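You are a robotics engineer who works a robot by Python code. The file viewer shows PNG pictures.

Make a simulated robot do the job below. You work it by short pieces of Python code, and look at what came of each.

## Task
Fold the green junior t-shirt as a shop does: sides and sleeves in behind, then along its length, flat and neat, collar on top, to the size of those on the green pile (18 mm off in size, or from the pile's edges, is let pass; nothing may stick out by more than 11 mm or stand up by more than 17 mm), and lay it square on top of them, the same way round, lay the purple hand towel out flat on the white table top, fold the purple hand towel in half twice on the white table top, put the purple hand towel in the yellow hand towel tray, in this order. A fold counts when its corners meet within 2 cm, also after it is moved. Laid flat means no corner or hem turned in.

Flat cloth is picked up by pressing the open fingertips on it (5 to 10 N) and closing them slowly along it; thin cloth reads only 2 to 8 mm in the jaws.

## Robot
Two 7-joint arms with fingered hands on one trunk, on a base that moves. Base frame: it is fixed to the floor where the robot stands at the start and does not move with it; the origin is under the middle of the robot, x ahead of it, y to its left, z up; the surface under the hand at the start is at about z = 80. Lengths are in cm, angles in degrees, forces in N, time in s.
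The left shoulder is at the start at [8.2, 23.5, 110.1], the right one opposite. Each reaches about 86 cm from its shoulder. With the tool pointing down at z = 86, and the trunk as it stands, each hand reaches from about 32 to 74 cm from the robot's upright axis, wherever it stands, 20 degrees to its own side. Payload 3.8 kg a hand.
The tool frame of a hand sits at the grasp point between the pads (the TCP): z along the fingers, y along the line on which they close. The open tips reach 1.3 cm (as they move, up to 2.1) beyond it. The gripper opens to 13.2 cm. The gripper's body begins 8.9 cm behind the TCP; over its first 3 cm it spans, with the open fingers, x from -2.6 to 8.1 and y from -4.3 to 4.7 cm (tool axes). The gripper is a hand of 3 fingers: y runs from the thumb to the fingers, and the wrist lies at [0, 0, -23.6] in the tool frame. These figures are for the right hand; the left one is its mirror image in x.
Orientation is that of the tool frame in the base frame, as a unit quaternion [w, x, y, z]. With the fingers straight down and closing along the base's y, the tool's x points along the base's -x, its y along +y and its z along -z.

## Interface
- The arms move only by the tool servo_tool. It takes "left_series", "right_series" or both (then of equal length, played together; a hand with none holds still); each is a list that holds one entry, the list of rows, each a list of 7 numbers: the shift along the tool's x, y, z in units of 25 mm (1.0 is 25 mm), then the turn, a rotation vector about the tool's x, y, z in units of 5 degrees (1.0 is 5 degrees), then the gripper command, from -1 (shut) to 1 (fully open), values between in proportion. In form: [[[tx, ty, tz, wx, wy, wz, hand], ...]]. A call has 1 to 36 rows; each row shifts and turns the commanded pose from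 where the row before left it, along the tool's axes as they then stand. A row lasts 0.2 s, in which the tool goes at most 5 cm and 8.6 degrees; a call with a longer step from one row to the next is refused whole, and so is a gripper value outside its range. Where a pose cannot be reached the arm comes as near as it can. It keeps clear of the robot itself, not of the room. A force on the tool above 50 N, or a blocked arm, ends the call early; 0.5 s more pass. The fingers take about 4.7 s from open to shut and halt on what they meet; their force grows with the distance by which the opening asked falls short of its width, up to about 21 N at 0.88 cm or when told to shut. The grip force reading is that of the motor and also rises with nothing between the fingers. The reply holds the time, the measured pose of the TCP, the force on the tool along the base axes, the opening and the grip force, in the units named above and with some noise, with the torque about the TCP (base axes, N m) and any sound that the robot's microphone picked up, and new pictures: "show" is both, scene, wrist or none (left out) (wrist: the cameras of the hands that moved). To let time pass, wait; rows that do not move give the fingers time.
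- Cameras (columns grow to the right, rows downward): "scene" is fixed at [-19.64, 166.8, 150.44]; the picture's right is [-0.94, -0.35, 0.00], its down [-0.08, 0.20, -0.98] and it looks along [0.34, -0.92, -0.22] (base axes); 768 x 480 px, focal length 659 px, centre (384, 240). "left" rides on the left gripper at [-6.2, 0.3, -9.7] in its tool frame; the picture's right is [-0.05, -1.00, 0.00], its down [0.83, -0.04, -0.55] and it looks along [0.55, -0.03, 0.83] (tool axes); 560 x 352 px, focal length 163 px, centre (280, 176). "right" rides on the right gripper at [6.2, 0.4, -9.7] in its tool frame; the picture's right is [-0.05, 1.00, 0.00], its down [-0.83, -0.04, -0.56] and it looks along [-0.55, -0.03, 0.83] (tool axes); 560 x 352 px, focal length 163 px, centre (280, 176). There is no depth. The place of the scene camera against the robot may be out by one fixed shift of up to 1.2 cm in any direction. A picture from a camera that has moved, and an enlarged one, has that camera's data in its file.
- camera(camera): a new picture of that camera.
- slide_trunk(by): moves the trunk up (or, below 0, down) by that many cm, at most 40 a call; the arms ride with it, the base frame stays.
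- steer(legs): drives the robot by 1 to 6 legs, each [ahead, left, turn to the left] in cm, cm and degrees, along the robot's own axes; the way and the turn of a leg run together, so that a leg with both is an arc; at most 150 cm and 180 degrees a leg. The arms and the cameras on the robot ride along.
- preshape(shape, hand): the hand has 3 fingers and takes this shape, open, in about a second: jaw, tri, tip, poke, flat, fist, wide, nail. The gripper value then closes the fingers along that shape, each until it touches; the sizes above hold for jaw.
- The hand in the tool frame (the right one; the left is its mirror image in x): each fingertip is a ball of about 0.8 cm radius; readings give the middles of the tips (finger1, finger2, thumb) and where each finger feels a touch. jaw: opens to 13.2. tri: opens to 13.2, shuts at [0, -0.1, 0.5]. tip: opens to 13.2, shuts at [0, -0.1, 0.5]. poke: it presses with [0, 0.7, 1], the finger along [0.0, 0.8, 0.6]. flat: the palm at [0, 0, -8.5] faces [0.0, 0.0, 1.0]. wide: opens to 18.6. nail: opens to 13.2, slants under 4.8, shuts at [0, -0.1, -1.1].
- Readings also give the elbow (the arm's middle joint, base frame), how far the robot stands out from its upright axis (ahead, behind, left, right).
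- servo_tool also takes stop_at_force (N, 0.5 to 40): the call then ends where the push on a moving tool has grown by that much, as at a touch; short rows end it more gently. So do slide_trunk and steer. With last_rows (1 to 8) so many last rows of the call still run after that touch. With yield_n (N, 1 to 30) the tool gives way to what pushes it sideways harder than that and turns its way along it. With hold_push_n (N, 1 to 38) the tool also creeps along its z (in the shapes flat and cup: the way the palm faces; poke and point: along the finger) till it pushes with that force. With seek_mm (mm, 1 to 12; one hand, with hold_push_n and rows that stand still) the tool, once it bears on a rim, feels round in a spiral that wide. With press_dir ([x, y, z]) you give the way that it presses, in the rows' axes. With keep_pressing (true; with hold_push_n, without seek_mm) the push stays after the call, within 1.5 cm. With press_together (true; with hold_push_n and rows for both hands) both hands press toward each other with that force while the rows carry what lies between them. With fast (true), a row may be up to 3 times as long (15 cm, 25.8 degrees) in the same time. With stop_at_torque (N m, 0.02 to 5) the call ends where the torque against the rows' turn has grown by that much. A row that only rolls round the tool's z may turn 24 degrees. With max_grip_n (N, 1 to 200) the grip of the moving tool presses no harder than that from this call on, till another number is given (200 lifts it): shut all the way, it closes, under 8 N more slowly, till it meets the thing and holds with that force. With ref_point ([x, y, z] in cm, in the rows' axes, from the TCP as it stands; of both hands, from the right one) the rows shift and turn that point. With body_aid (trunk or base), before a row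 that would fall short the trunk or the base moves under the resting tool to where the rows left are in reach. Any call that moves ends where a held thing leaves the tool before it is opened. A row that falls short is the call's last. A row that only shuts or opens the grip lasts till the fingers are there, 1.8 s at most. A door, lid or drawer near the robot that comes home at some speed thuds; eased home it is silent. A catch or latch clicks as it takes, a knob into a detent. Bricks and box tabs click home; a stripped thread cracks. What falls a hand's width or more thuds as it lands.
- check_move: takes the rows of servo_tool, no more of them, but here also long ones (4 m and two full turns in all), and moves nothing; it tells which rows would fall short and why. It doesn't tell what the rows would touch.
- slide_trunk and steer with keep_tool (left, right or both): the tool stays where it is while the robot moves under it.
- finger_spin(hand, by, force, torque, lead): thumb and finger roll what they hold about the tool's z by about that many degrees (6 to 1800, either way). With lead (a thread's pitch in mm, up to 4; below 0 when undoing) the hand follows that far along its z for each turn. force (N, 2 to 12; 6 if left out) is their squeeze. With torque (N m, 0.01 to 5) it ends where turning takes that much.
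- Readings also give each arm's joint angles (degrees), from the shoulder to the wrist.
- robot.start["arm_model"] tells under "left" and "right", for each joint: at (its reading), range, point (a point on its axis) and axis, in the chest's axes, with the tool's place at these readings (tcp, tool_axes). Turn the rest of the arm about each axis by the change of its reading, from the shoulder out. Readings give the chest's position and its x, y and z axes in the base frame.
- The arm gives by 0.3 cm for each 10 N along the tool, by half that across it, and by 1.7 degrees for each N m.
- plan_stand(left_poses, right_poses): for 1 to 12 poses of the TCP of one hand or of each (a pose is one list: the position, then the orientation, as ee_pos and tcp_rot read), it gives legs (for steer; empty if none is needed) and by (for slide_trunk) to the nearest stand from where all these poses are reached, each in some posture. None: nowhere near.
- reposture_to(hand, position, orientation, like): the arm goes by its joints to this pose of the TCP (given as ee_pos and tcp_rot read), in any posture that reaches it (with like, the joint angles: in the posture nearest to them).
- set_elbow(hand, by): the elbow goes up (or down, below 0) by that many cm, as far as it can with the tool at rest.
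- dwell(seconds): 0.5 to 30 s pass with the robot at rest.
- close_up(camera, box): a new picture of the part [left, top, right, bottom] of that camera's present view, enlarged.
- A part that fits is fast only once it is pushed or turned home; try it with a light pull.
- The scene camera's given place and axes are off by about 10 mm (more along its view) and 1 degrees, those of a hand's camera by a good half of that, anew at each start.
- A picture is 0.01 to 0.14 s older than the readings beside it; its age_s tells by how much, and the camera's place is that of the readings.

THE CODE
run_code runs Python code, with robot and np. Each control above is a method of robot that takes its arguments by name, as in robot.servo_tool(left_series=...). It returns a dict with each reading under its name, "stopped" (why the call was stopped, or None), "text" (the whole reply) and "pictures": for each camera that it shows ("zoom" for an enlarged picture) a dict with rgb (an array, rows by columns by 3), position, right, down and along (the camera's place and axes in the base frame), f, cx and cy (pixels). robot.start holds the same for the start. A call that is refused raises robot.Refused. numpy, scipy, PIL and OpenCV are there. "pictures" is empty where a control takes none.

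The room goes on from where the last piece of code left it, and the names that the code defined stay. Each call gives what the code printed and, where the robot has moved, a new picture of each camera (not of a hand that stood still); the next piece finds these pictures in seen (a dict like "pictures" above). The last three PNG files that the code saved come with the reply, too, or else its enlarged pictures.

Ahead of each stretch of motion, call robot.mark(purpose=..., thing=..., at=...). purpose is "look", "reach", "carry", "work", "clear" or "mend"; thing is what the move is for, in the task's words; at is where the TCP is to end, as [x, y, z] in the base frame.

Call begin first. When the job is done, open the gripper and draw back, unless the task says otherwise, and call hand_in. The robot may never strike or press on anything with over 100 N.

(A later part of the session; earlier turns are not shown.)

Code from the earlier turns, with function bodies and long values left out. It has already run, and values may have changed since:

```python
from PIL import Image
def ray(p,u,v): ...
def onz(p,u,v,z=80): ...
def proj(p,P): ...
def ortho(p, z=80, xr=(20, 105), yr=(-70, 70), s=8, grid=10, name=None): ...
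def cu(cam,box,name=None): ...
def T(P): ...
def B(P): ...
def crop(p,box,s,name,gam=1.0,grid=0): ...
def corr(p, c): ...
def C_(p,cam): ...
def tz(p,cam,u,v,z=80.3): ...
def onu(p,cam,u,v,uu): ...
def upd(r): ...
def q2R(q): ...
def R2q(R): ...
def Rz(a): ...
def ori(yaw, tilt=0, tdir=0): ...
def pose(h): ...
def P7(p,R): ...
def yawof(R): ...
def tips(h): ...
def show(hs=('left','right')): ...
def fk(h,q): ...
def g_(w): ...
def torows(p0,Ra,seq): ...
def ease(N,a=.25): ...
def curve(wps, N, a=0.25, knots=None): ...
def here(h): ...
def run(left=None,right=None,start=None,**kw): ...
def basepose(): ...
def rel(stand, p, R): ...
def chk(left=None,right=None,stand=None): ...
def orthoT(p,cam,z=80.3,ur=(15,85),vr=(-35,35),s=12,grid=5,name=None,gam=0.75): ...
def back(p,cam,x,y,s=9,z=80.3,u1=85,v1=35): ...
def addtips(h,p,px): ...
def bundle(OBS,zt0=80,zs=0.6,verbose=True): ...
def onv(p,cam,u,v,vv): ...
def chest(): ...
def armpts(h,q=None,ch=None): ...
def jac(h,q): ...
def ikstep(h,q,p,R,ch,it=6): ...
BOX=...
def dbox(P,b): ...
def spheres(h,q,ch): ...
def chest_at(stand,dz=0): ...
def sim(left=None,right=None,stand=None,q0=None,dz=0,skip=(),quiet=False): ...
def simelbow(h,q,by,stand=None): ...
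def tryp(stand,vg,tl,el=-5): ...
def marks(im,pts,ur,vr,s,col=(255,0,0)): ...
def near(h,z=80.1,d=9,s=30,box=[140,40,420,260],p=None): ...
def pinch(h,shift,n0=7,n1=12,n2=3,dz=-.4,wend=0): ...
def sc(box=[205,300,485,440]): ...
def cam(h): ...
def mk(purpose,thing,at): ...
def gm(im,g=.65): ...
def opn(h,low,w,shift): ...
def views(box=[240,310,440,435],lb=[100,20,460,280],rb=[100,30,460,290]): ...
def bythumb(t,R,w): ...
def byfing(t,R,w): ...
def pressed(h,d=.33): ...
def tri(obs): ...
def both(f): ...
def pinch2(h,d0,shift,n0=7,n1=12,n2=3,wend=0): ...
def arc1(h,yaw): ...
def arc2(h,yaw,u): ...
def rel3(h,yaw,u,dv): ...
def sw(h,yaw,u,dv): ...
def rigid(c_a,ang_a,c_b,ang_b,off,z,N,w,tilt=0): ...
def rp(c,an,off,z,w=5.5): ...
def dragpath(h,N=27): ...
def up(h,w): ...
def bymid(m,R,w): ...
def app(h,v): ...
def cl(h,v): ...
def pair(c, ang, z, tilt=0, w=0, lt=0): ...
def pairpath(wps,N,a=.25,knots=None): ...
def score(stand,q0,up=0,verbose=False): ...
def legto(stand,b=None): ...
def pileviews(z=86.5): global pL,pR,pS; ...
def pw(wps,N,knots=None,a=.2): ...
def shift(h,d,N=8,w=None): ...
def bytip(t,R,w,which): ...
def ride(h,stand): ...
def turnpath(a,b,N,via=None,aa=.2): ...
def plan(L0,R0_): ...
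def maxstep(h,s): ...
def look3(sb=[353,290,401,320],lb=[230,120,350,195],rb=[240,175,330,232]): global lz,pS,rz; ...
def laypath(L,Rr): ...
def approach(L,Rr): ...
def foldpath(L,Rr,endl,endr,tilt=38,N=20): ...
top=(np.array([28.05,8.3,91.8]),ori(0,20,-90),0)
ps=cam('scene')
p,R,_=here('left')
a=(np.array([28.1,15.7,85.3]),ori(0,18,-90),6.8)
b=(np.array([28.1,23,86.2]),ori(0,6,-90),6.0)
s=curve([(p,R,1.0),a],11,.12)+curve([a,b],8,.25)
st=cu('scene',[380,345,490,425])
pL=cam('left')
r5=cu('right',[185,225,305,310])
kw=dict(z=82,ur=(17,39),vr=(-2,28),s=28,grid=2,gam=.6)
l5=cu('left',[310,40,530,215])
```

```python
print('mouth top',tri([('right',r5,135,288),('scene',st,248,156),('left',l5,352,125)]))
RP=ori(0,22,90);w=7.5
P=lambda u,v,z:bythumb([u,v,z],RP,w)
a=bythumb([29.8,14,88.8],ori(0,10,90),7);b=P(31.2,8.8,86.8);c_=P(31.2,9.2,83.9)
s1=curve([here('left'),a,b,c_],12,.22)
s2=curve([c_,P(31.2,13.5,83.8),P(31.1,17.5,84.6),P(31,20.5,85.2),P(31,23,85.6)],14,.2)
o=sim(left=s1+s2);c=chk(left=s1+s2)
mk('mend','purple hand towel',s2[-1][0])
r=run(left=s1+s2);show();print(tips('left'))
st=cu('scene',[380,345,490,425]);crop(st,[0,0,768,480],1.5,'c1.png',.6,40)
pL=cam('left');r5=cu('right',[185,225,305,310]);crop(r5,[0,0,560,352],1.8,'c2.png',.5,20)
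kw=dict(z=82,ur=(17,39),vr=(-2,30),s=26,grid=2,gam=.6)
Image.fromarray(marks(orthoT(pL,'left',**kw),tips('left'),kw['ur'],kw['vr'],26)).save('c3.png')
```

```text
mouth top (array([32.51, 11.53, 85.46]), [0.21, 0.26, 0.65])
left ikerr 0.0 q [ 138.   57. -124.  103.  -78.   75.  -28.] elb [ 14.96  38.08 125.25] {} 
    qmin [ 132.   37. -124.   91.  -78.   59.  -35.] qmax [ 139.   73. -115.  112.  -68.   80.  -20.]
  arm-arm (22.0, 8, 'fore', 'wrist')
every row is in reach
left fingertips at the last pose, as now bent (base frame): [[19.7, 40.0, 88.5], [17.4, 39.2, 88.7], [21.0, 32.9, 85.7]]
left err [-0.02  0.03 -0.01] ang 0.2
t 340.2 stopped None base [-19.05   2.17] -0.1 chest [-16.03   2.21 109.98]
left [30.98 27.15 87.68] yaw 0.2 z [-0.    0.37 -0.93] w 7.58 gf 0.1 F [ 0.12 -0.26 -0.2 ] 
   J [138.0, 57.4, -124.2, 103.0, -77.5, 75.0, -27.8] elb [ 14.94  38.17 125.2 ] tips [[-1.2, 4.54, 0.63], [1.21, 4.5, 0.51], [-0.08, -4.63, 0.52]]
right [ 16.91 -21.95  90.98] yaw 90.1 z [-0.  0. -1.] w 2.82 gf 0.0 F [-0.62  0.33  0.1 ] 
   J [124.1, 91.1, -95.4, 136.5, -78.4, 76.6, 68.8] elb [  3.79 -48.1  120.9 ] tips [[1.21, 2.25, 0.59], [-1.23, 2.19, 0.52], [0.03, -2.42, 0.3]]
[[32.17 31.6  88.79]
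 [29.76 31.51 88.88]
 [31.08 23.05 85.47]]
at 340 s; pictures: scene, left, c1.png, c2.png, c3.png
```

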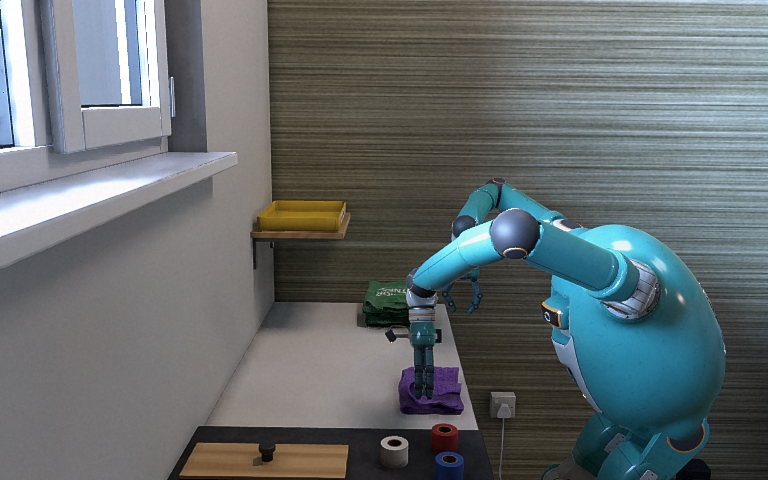

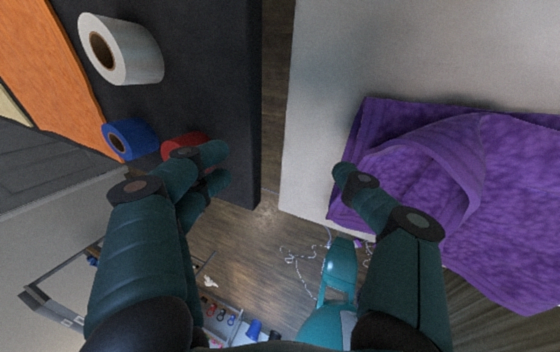

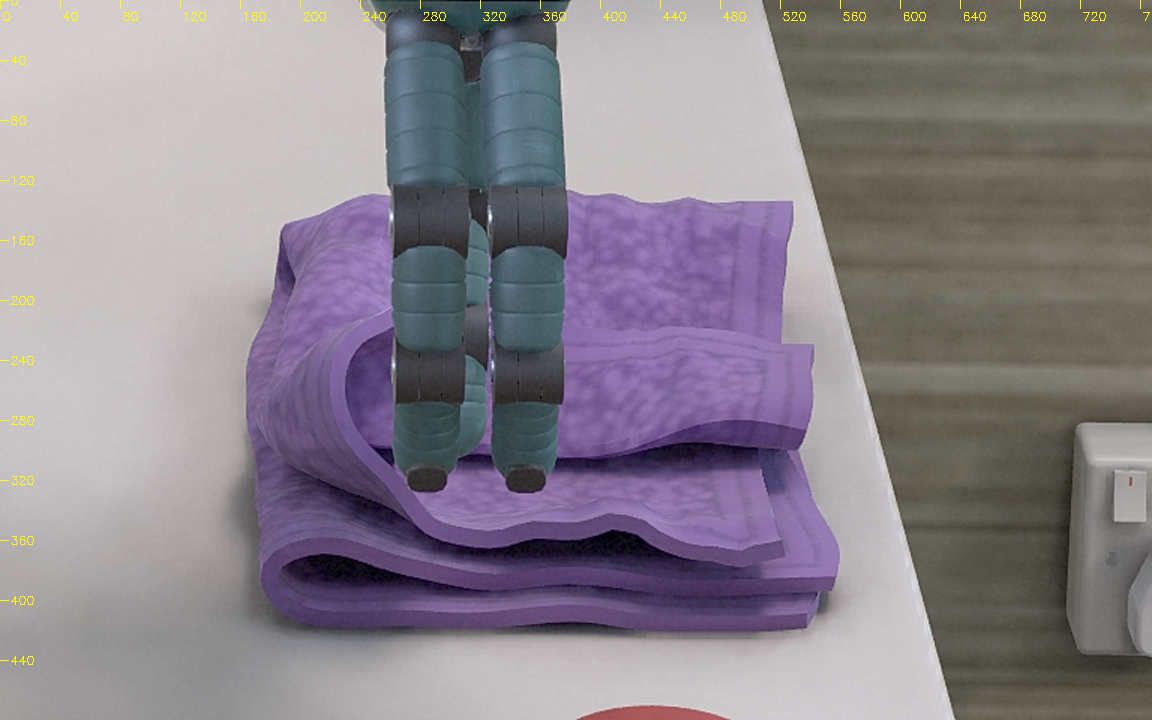

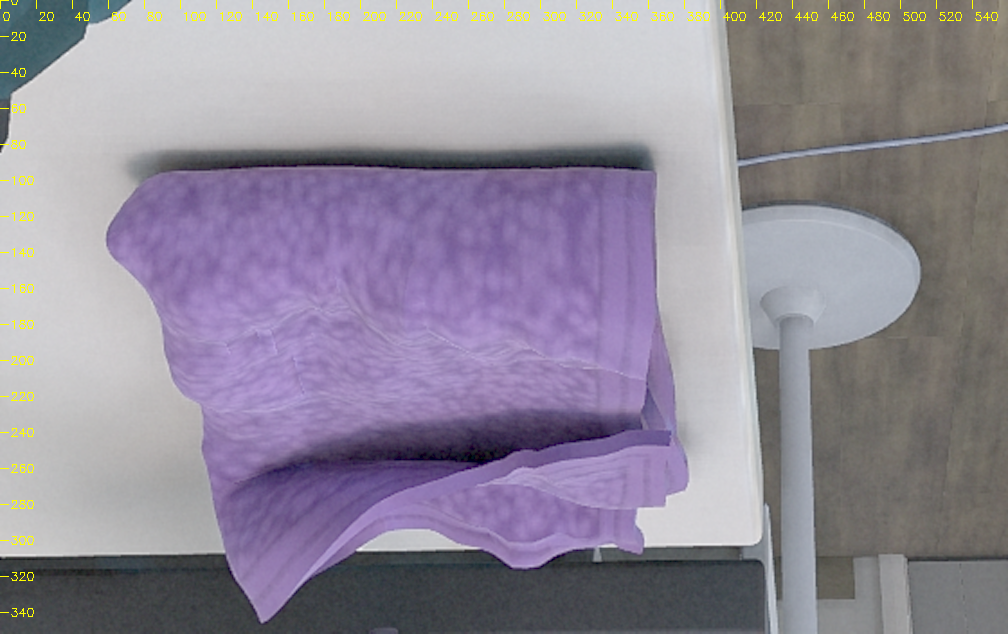

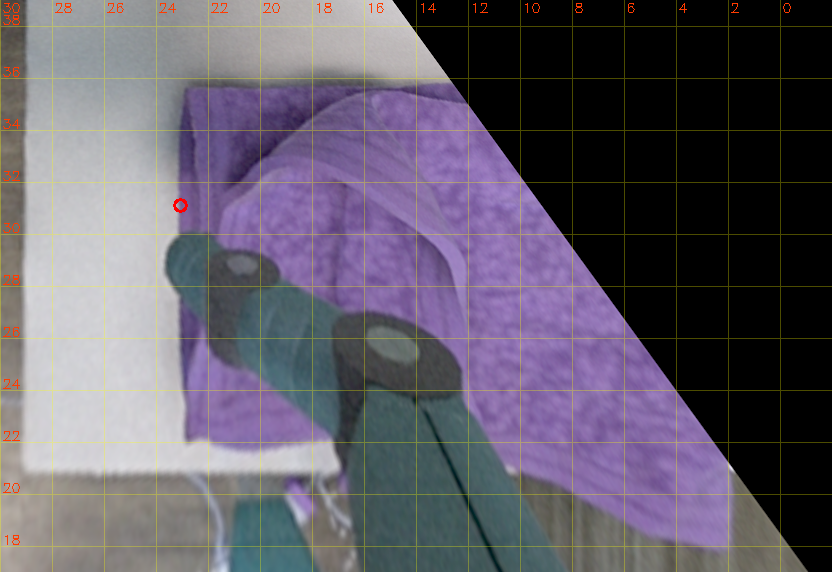

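```python
print('NR corner',tri([('right',r5,372,244),('scene',st,542,229)]))
for x,y in[(200,285),(260,258)]:print([tz(r5,'right',x,y,z) for z in(84,85,86)])
a=P(30.6,20,89.5);b=P(30.2,11.2,88.5);c_=P(30.2,10.6,84.2)
s1=curve([here('left'),a,b,c_],13,.22)
s2=curve([c_,P(30.2,14,84.2),P(30.4,17.5,84.8),P(30.8,20.5,84.7),P(31,24,84.7)],14,.2)
o=sim(left=s1+s2);c=chk(left=s1+s2)
mk('mend','purple hand towel',s2[-1][0])
r=run(left=s1+s2);show();print(tips('left'))
st=cu('scene',[380,345,490,425]);crop(st,[0,0,768,480],1.5,'c1.png',.6,40)
pL=cam('left');r5=cu('right',[185,225,305,310]);crop(r5,[0,0,560,352],1.8,'c2.png',.5,20)
kw=dict(z=82,ur=(17,39),vr=(-2,30),s=26,grid=2,gam=.6)
Image.fromarray(marks(orthoT(pL,'left',**kw),tips('left'),kw['ur'],kw['vr'],26)).save('c3.png')
```

```text
NR corner (array([20.5 , 13.17, 83.09]), [0.13, 0.12])
[array([30.31, 15.41, 84.  ]), array([29.41, 12.68, 85.  ]), array([28.51,  9.94, 86.  ])]
[array([26.4 , 12.23, 84.  ]), array([25.75,  9.7 , 85.  ]), array([25.11,  7.16, 86.  ])]
left ikerr 0.0 q [ 138.   58. -126.  103.  -78.   73.  -28.] elb [ 14.9   38.49 125.  ] {} 
    qmin [ 137.   39. -126.   95.  -78.   73.  -28.] qmax [ 142.   58. -117.  103.  -68.   80.  -19.]
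  arm-arm (23.2, 12, 'fore', 'wrist')
every row is in reach
left fingertips at the last pose, as now bent (base frame): [[19.2, 41.5, 87.9], [16.9, 40.7, 88.0], [21.0, 33.1, 84.5]]
left err [-0.02 -0.03 -0.  ] ang 0.5
t 345.9 stopped None base [-19.05   2.17] -0.1 chest [-16.05   2.2  110.01]
left [30.98 28.09 86.79] yaw -0.3 z [ 0.    0.38 -0.92] w 7.58 gf 0.1 F [ 0.38 -0.14 -0.2 ] 
   J [137.3, 57.7, -125.5, 103.4, -78.8, 73.7, -28.1] elb [ 14.92  38.41 125.01] tips [[-1.2, 4.54, 0.63], [1.21, 4.5, 0.51], [-0.08, -4.63, 0.52]]
right [ 16.92 -21.95  90.98] yaw 90.1 z [-0.  0. -1.] w 2.82 gf 0.0 F [-0.5   0.08  0.2 ] 
   J [123.9, 91.0, -95.4, 136.5, -78.4, 76.5, 68.8] elb [  3.77 -48.07 121.  ] tips [[1.21, 2.25, 0.59], [-1.23, 2.19, 0.52], [0.03, -2.42, 0.3]]
[[32.21 32.52 87.93]
 [29.8  32.45 88.03]
 [31.04 24.   84.55]]
at 346 s; pictures: scene, left, c1.png, c2.png, c3.png
```

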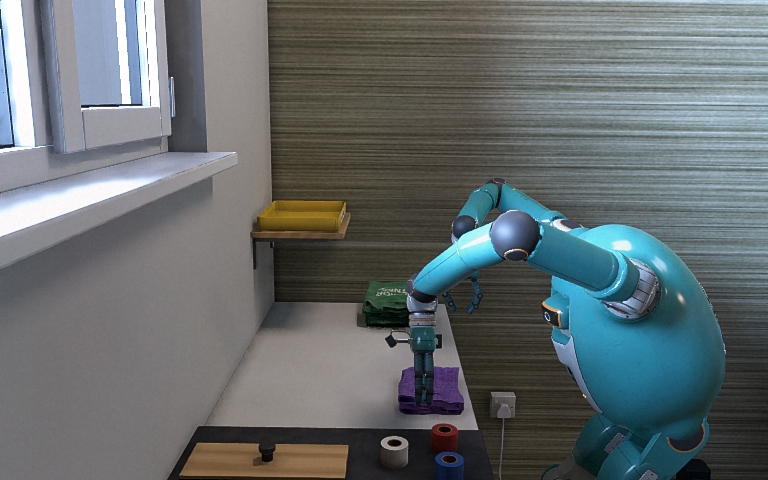

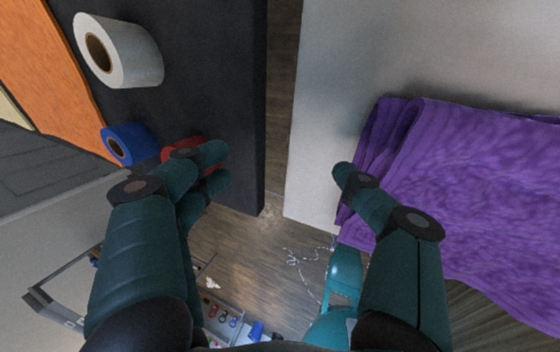

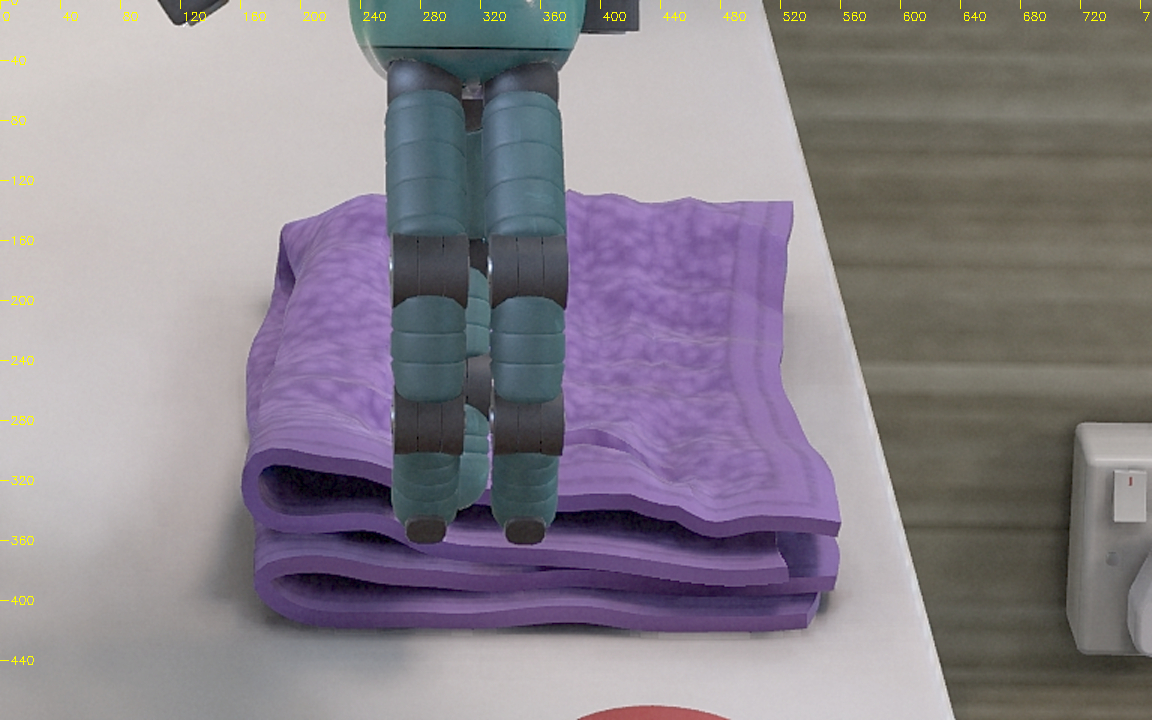

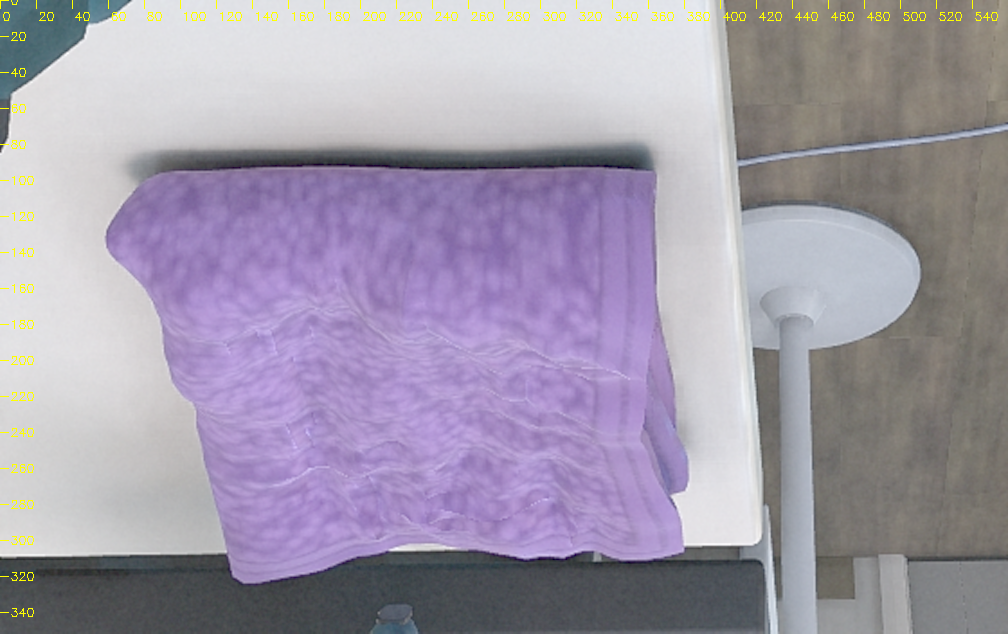

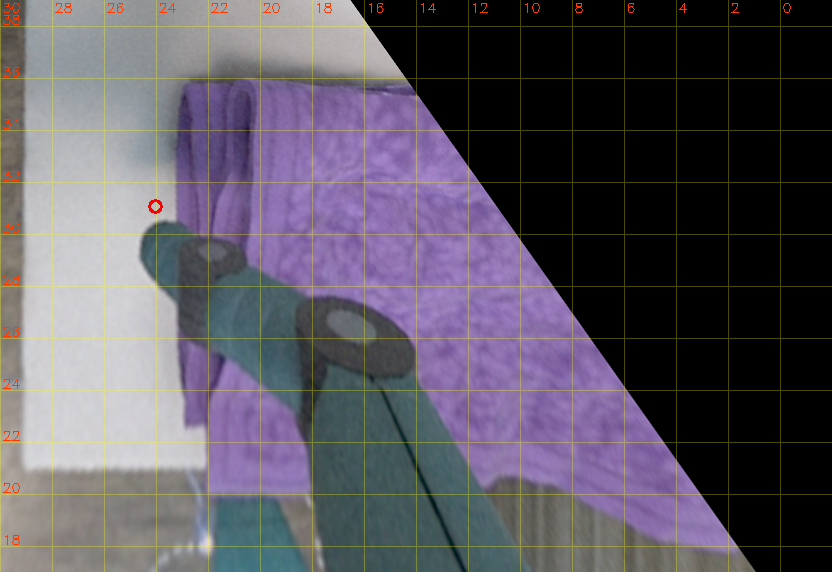

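```python
l5=cu('left',[310,200,390,250]);crop(l5,[0,0,560,352],2,'c1.png',.4,20)
p5=cu('scene',[430,392,478,422]);crop(p5,[0,0,768,480],1.4,'c2.png',.5,40)
l6=cu('left',[350,80,450,143]);crop(l6,[0,0,560,352],2,'c3.png',.4,20)
```

```text
at 346 s; pictures: c1.png, c2.png, c3.png
```

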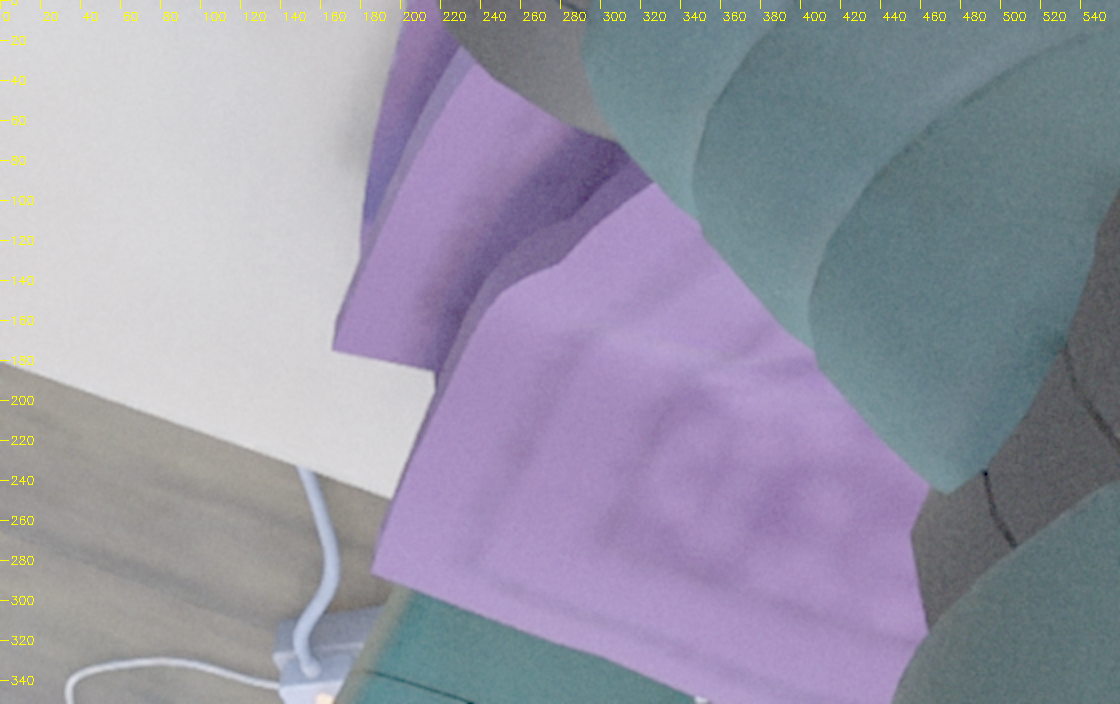

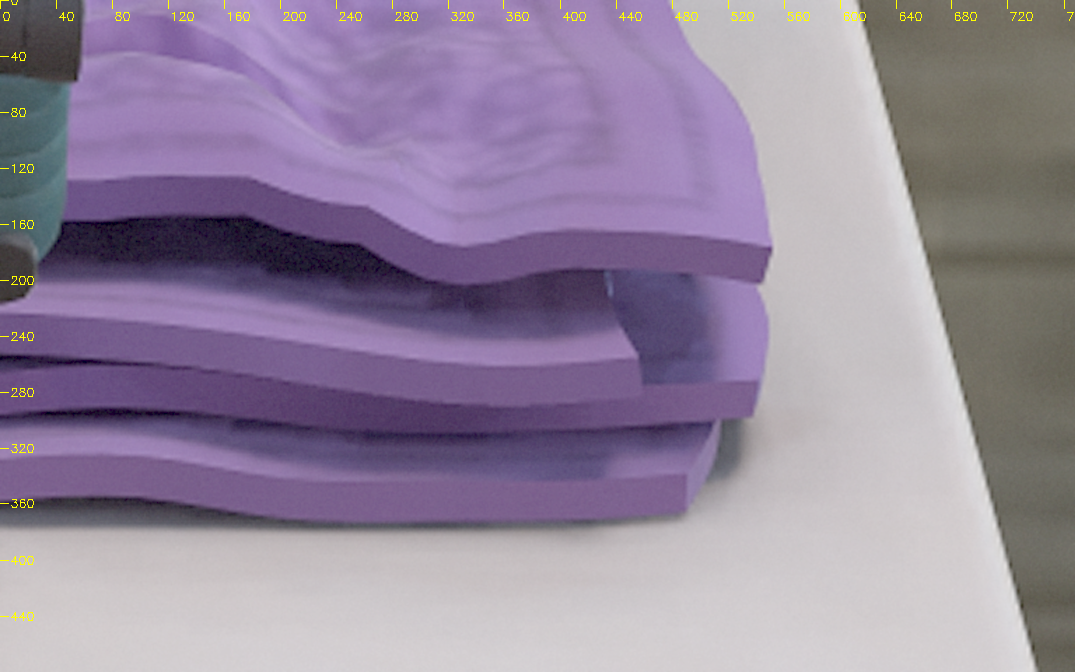

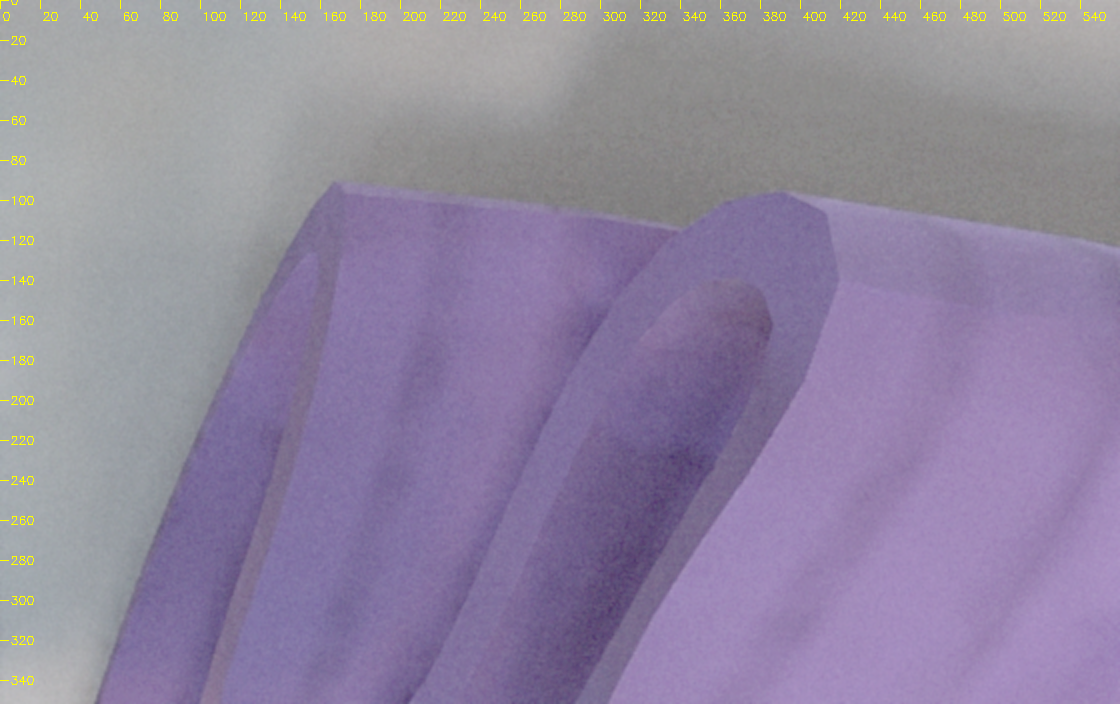

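```python
C={}
C['NR']=tri([('left',l5,186,286),('scene',p5,551,176)]);C['FR']=tri([('left',l5,168,175),('scene',p5,456,255)])
C['NR2']=tri([('right',r5,379,306),('scene',p5,551,176)])
for k,v in C.items():print(k,v)
print('FL',[tz(p5,'scene',541,271,z) for z in(80.7,80.9,81.1)],'NL',tz(p5,'scene',491,339,80.26))
print('FL right cam',[tz(r5,'right',382,272,z) for z in(80.5,80.9)])
print('tube top',tri([('left',l6,385,100),('scene',st,162,325)]),'tube bottom',tri([('left',l6,166,92),('scene',st,170,385)]))
```

```text
NR (array([20.59, 22.1 , 82.37]), [0.08, 0.08])
FR (array([22.01, 22.84, 81.47]), [0.06, 0.07])
NR2 (array([20.87, 22.83, 82.66]), [0.14, 0.14])
FL [array([20.69, 21.87, 80.7 ]), array([20.74, 22.27, 80.9 ]), array([20.8 , 22.66, 81.1 ])] NL [21.53 23.11 80.26]
FL right cam [array([20.98, 23.58, 80.5 ]), array([20.88, 22.51, 80.9 ])]
tube top (array([35.93, 20.79, 82.43]), [0.06, 0.04]) tube bottom (array([35.64, 22.78, 80.93]), [0.06, 0.05])
at 346 s; pictures: none, as the robot has not moved
```

```python
R9=ori(90);w=4.0
hv=bythumb([37.0,18.2,85.6],R9,w)
s=curve([here('left'),(np.array([32,25,90.]),ori(35,10,90),6),(hv[0]+[0,1,2],ori(80),4.3),hv],17,.22)
print(maxstep('left',s));o=sim(left=s);c=chk(left=s)
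mk('reach','purple hand towel',hv[0])
r=run(left=s);show();print(tips('left'))
st=cu('scene',[380,345,490,425]);crop(st,[0,0,768,480],1.5,'c1.png',.6,40)
pL=cam('left')
kw=dict(z=82.8,ur=(17,41),vr=(-2,28),s=26,grid=2,gam=.6)
Image.fromarray(marks(orthoT(pL,'left',**kw),tips('left'),kw['ur'],kw['vr'],26)).save('c3.png')
```

```text
(np.float64(1.0994419223146148), np.float64(7.030405163058806))
left ikerr 0.0 q [ 137.   54. -125.   95.  -61.   56.   51.] elb [ 15.91  36.38 124.87] {} 
    qmin [ 137.   54. -125.   95.  -78.   56.  -27.] qmax [ 140.   62. -123.  103.  -61.   74.   51.]
  arm-arm (35.8, 0, 'fore', 'wrist')
every row is in reach
left fingertips at the last pose, as now bent (base frame): [[21.3, 28.4, 85.4], [22.1, 26.1, 85.5], [30.3, 30.4, 85.5]]
left err [ 0.08 -0.03  0.01] ang 0.4
t 349.6 stopped None base [-19.05   2.17] -0.1 chest [-16.04   2.19 109.99]
left [34.23 18.17 86.01] yaw 90.2 z [-0.01  0.   -1.  ] w 4.11 gf 0.0 F [0.  0.  0.1] 
   J [137.8, 53.1, -126.5, 94.3, -59.2, 56.1, 49.9] elb [ 15.98  35.99 125.08] tips [[-1.19, 2.81, 0.52], [1.19, 2.8, 0.5], [-0.04, -2.94, 0.43]]
right [ 16.92 -21.96  90.96] yaw 90.1 z [-0. -0. -1.] w 2.82 gf 0.0 F [ 0.03 -0.22 -0.1 ] 
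   J [124.0, 91.0, -95.4, 136.5, -78.4, 76.6, 68.8] elb [  3.77 -48.07 121.  ] tips [[1.21, 2.25, 0.59], [-1.23, 2.19, 0.52], [0.03, -2.42, 0.3]]
[[31.41 19.35 85.51]
 [31.43 16.97 85.52]
 [37.17 18.22 85.56]]
at 350 s; pictures: scene, left, c1.png, c3.png
```

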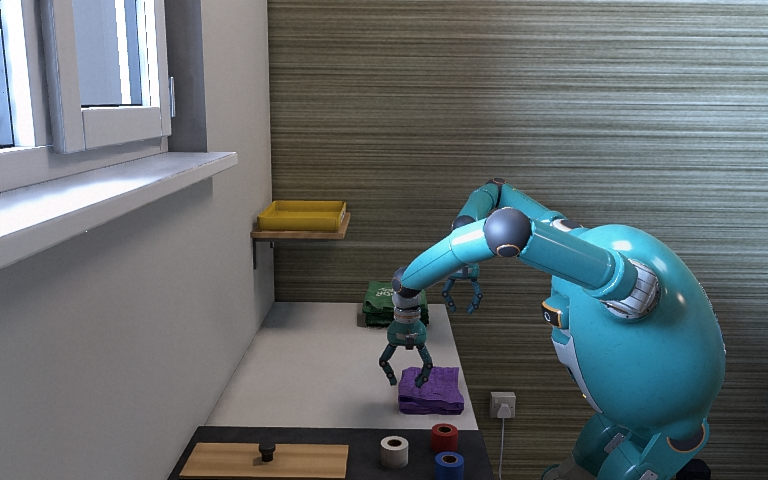

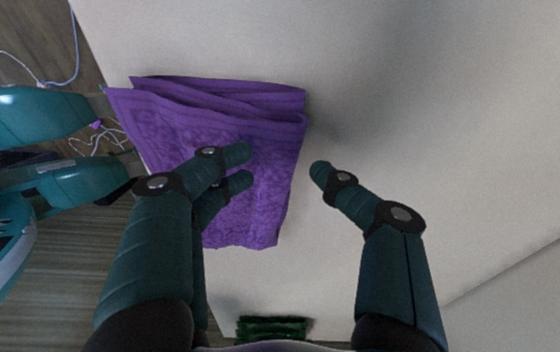

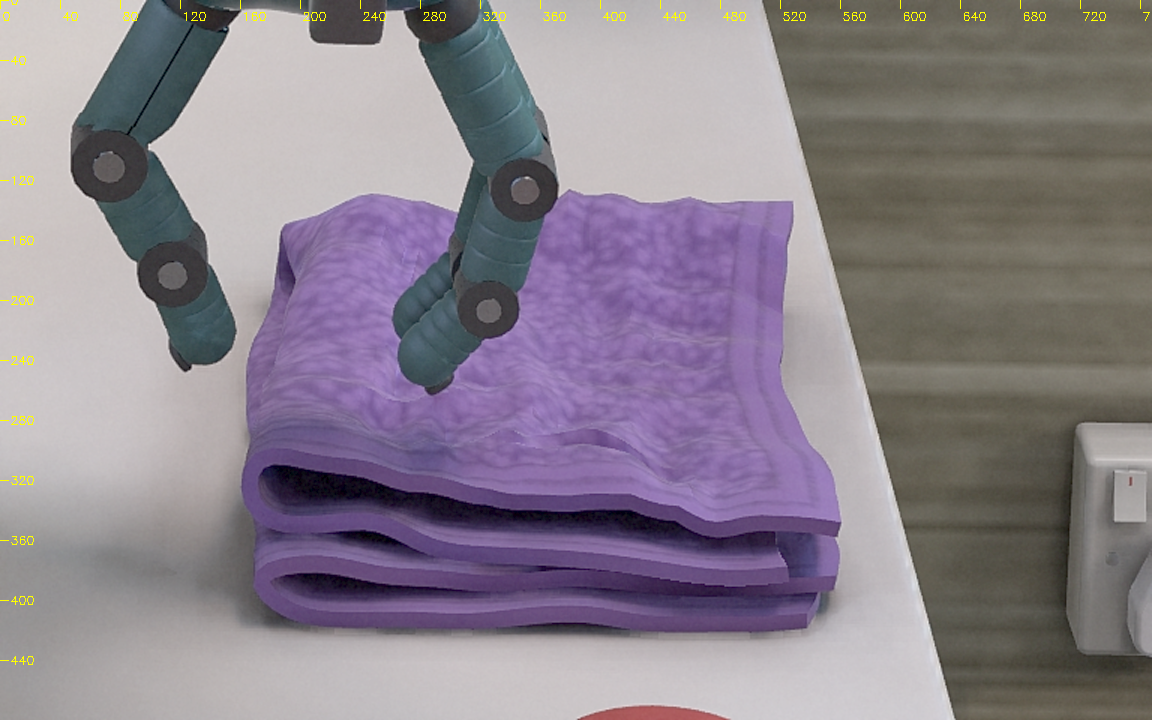

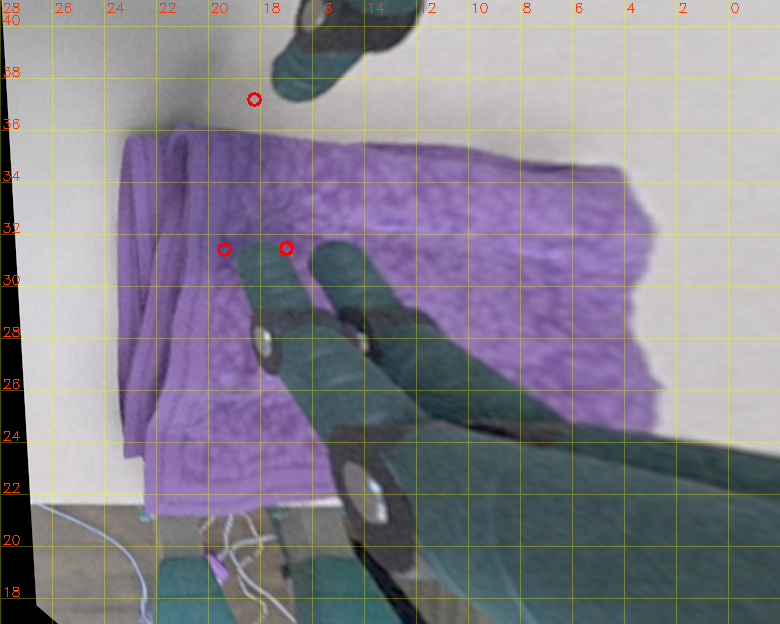

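```python
p,R,w=here('left')
a=(p+[-.25,0,-3.15],R,w);b=(a[0]+[.4,0,0],R,0)
s=curve([(p,R,w),a],5,.3)+curve([a,b],10,.1)+[b]*3
mk('reach','purple hand towel',b[0])
r=run(left=s,max_grip_n=10);show();print(tips('left'))
st=cu('scene',[380,345,490,425]);crop(st,[0,0,768,480],1.5,'c1.png',.6,40)
l5=cu('left',[160,60,400,211]);crop(l5,[0,0,560,352],2,'c2.png',.5,20)
```

```text
left err [-0.03  0.01  0.  ] ang 0.1
t 354.2 stopped None base [-19.05   2.17] -0.1 chest [-16.05   2.19 109.99]
left [34.35 18.18 82.86] yaw 90.1 z [-0.01  0.   -1.  ] w 0.83 gf 10.0 F [ 0.06 -0.13  0.9 ] 
   J [134.3, 51.5, -127.0, 93.4, -61.1, 53.0, 50.7] elb [ 16.88  35.57 123.3 ] tips [[-1.16, 0.91, 0.42], [1.18, 0.95, 0.32], [0.03, -0.92, 0.22]]
right [ 16.91 -21.96  90.98] yaw 90.1 z [-0.  0. -1.] w 2.82 gf 0.1 F [-0.26 -0.12 -0.1 ] 
   J [124.0, 91.0, -95.4, 136.5, -78.4, 76.6, 68.8] elb [  3.77 -48.07 121.  ] tips [[1.21, 2.25, 0.59], [-1.23, 2.19, 0.52], [0.03, -2.42, 0.3]]
[[33.43 19.34 82.45]
 [33.4  17.   82.54]
 [35.27 18.15 82.63]]
at 354 s; pictures: scene, left, c1.png, c2.png
```

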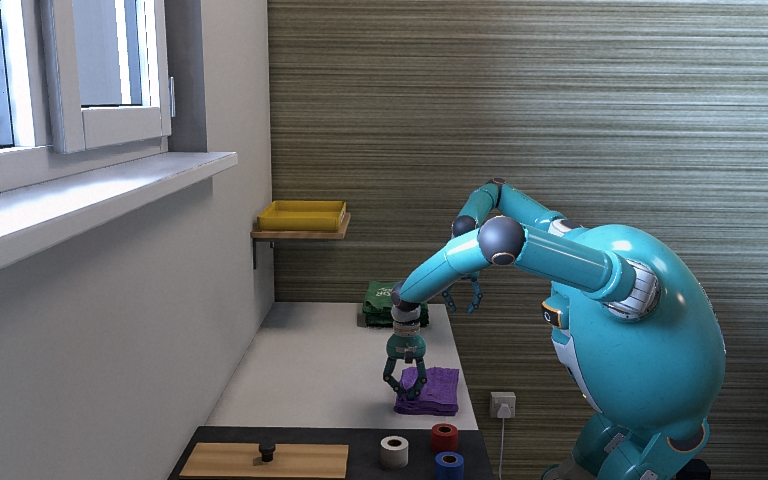

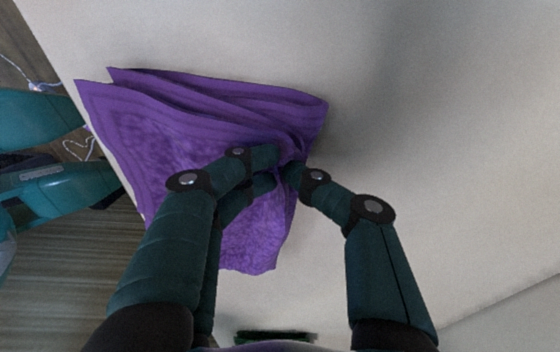

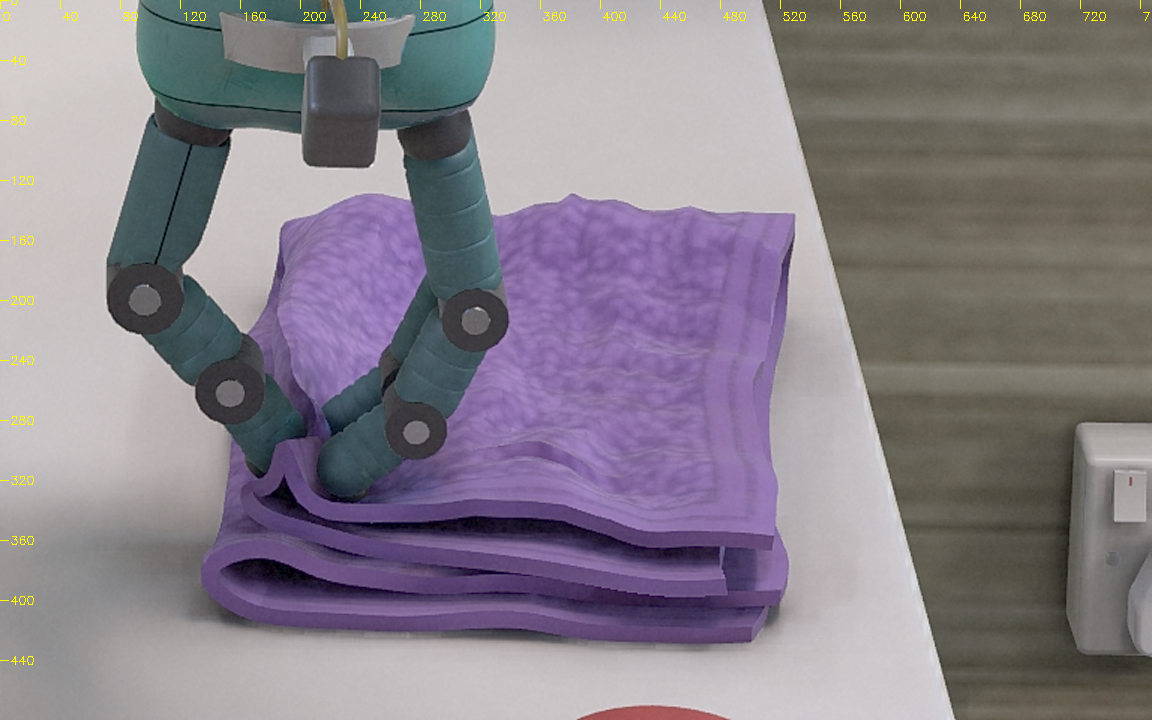

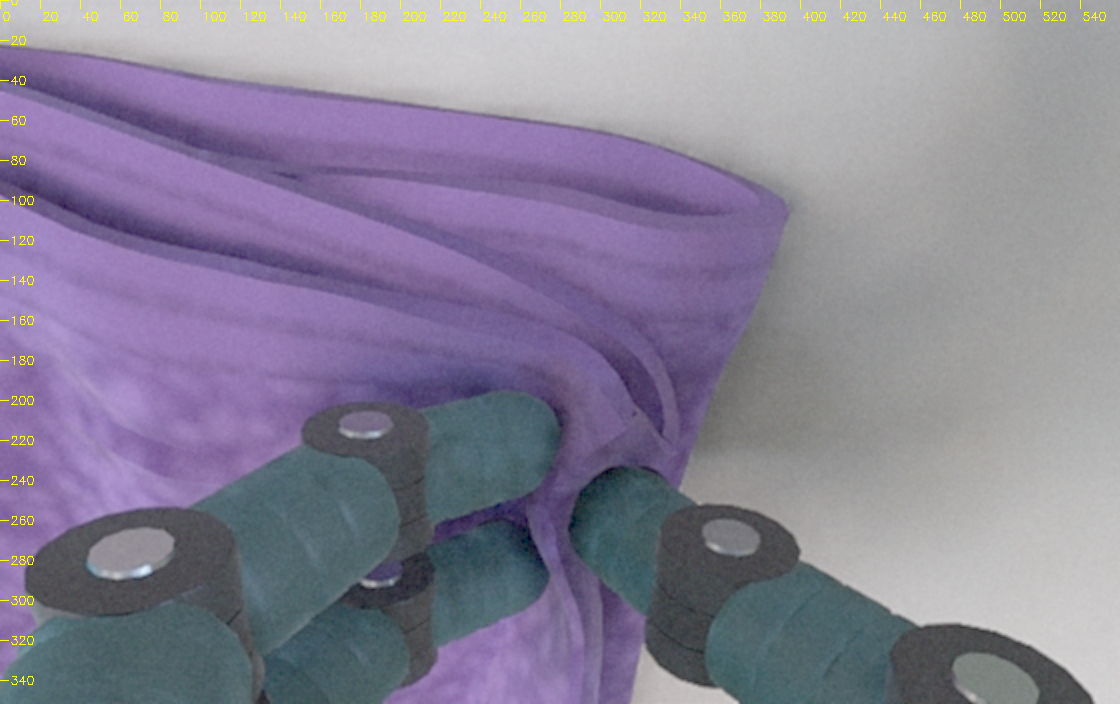

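```python
import inspect
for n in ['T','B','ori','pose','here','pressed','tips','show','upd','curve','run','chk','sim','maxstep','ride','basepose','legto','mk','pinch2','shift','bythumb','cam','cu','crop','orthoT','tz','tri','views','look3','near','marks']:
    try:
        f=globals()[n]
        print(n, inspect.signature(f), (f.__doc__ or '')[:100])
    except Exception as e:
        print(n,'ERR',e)
show()
print(BOX)
```

```text
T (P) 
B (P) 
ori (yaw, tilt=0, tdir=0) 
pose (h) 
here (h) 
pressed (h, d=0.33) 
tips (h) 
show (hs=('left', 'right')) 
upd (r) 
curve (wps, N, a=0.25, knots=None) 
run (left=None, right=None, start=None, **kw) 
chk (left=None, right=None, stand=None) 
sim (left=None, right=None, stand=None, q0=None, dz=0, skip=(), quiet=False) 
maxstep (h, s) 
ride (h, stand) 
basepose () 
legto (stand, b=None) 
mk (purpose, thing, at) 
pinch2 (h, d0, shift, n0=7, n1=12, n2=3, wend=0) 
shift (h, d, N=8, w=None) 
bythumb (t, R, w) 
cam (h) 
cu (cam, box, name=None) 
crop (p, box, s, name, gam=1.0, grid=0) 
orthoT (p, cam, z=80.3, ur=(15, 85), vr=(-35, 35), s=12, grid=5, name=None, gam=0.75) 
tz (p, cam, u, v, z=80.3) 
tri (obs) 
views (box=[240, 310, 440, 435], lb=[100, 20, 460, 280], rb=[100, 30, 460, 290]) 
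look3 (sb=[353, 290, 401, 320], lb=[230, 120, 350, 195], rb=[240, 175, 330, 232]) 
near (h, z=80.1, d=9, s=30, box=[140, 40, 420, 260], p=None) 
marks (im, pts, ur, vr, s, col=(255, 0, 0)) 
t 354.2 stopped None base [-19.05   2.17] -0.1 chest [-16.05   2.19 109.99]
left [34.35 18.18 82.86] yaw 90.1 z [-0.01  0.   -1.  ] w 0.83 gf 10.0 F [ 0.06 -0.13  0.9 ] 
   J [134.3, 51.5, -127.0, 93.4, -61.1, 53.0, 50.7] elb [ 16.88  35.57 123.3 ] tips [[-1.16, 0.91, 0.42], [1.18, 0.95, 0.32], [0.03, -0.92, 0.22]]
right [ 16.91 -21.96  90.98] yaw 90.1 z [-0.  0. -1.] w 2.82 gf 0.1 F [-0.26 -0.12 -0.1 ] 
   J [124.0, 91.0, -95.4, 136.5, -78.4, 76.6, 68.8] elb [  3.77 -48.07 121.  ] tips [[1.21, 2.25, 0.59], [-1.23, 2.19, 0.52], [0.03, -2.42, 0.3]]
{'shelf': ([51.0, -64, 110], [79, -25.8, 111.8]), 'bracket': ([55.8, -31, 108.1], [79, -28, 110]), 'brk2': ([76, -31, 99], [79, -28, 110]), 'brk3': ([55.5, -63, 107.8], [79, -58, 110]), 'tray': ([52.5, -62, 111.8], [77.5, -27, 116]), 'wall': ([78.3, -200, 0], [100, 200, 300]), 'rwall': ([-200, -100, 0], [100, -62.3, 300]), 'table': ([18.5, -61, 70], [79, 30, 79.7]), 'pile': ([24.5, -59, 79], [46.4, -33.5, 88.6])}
at 354 s; pictures: none, as the robot has not moved
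```

```python
ps=cu('scene',[380,345,490,425],'s1')
pl=cu('left',[140,60,420,280],'l1')
pr=cu('right',[185,225,305,310],'r1')
print(type(ps), ps.keys() if hasattr(ps,'keys') else None)
import types
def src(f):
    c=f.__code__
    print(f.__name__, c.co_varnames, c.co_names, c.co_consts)
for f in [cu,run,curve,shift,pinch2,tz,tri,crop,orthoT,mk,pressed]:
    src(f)
```

```text
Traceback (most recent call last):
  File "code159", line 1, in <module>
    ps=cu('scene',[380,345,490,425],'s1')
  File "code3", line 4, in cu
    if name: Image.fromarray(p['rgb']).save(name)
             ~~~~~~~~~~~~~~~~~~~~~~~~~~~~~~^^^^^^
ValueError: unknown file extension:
at 354 s; pictures: 580_zoom.png
```

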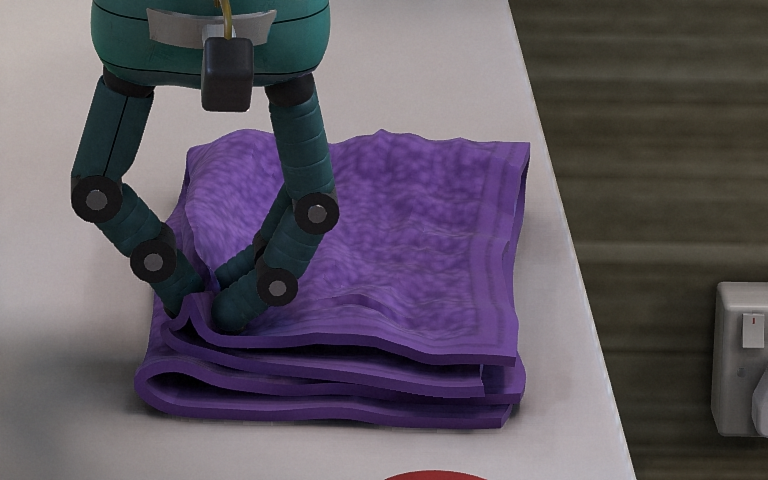

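```python
ps=cu('scene',[380,345,490,425],'s1.png')
pl=cu('left',[140,60,420,280],'l1.png')
pr=cu('right',[185,225,305,310],'r1.png')
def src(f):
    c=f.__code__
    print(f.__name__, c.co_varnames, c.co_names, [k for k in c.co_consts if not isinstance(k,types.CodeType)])
import types
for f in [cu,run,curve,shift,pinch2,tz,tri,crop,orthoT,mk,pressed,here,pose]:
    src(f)
```

```text
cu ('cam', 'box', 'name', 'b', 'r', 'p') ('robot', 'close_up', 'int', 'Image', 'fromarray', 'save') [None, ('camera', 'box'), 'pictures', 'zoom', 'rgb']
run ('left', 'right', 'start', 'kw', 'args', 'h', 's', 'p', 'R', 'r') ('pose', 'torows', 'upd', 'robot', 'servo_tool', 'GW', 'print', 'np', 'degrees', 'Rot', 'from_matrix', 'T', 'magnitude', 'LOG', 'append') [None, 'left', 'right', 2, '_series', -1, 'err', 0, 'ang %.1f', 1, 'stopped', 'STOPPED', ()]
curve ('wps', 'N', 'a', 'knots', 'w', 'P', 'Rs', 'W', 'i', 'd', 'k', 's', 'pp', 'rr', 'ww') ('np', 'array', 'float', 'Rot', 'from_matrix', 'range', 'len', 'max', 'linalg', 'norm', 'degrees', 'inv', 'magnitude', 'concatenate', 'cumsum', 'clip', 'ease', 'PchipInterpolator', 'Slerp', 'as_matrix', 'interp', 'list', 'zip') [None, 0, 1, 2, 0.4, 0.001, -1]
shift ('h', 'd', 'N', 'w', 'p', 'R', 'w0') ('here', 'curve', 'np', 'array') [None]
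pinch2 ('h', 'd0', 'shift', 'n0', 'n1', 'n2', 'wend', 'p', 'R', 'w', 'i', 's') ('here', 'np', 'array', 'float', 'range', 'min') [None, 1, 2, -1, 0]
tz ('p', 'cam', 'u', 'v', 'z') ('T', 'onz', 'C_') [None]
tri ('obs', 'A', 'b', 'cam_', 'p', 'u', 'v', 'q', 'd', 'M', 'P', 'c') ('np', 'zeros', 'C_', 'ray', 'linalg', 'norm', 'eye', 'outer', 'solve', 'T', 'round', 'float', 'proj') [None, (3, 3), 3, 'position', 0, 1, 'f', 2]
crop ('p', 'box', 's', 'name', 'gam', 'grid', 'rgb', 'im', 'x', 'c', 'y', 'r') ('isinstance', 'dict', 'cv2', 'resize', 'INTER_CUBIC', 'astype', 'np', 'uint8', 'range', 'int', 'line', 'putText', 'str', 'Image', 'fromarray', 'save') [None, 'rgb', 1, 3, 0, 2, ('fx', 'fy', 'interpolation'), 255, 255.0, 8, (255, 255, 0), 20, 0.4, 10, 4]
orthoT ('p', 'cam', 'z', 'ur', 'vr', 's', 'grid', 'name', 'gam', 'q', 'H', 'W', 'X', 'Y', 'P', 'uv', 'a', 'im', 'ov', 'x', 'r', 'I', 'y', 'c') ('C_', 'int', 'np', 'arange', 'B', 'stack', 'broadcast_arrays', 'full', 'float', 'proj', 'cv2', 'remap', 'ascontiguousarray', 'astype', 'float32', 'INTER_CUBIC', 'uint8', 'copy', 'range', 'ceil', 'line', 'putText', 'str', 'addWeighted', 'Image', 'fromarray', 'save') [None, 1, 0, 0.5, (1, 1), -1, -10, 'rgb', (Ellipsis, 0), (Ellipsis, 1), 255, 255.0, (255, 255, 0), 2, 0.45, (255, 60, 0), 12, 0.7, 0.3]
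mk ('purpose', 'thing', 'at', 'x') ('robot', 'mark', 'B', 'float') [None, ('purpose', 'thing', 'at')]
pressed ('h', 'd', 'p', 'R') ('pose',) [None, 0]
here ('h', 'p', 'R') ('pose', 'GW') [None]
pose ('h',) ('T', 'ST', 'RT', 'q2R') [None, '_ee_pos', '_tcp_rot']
at 354 s; pictures: s1.png, l1.png, r1.png
```

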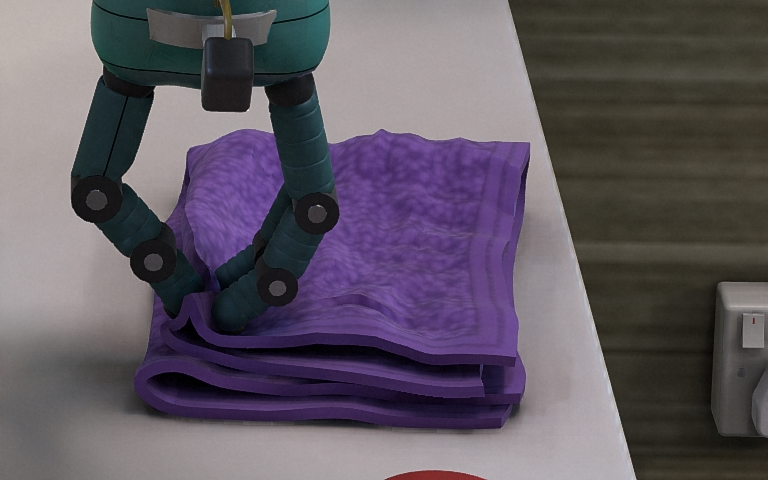

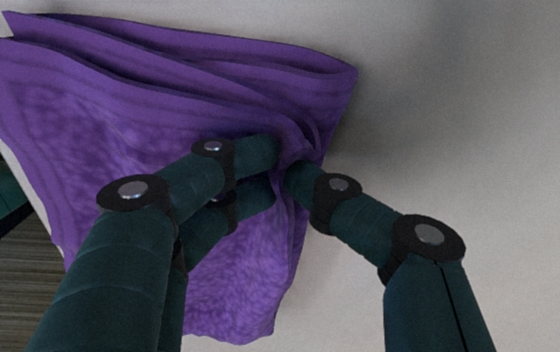

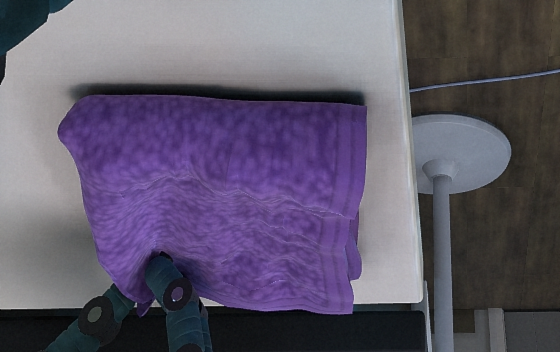

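```python
ps=cu('scene',[392,380,440,418],'s1.png')
pl=cu('left',[240,70,350,160],'l1.png')
pl2=cu('left',[125,50,235,140],'l2.png')
```

```text
at 354 s; pictures: s1.png, l1.png, l2.png
```

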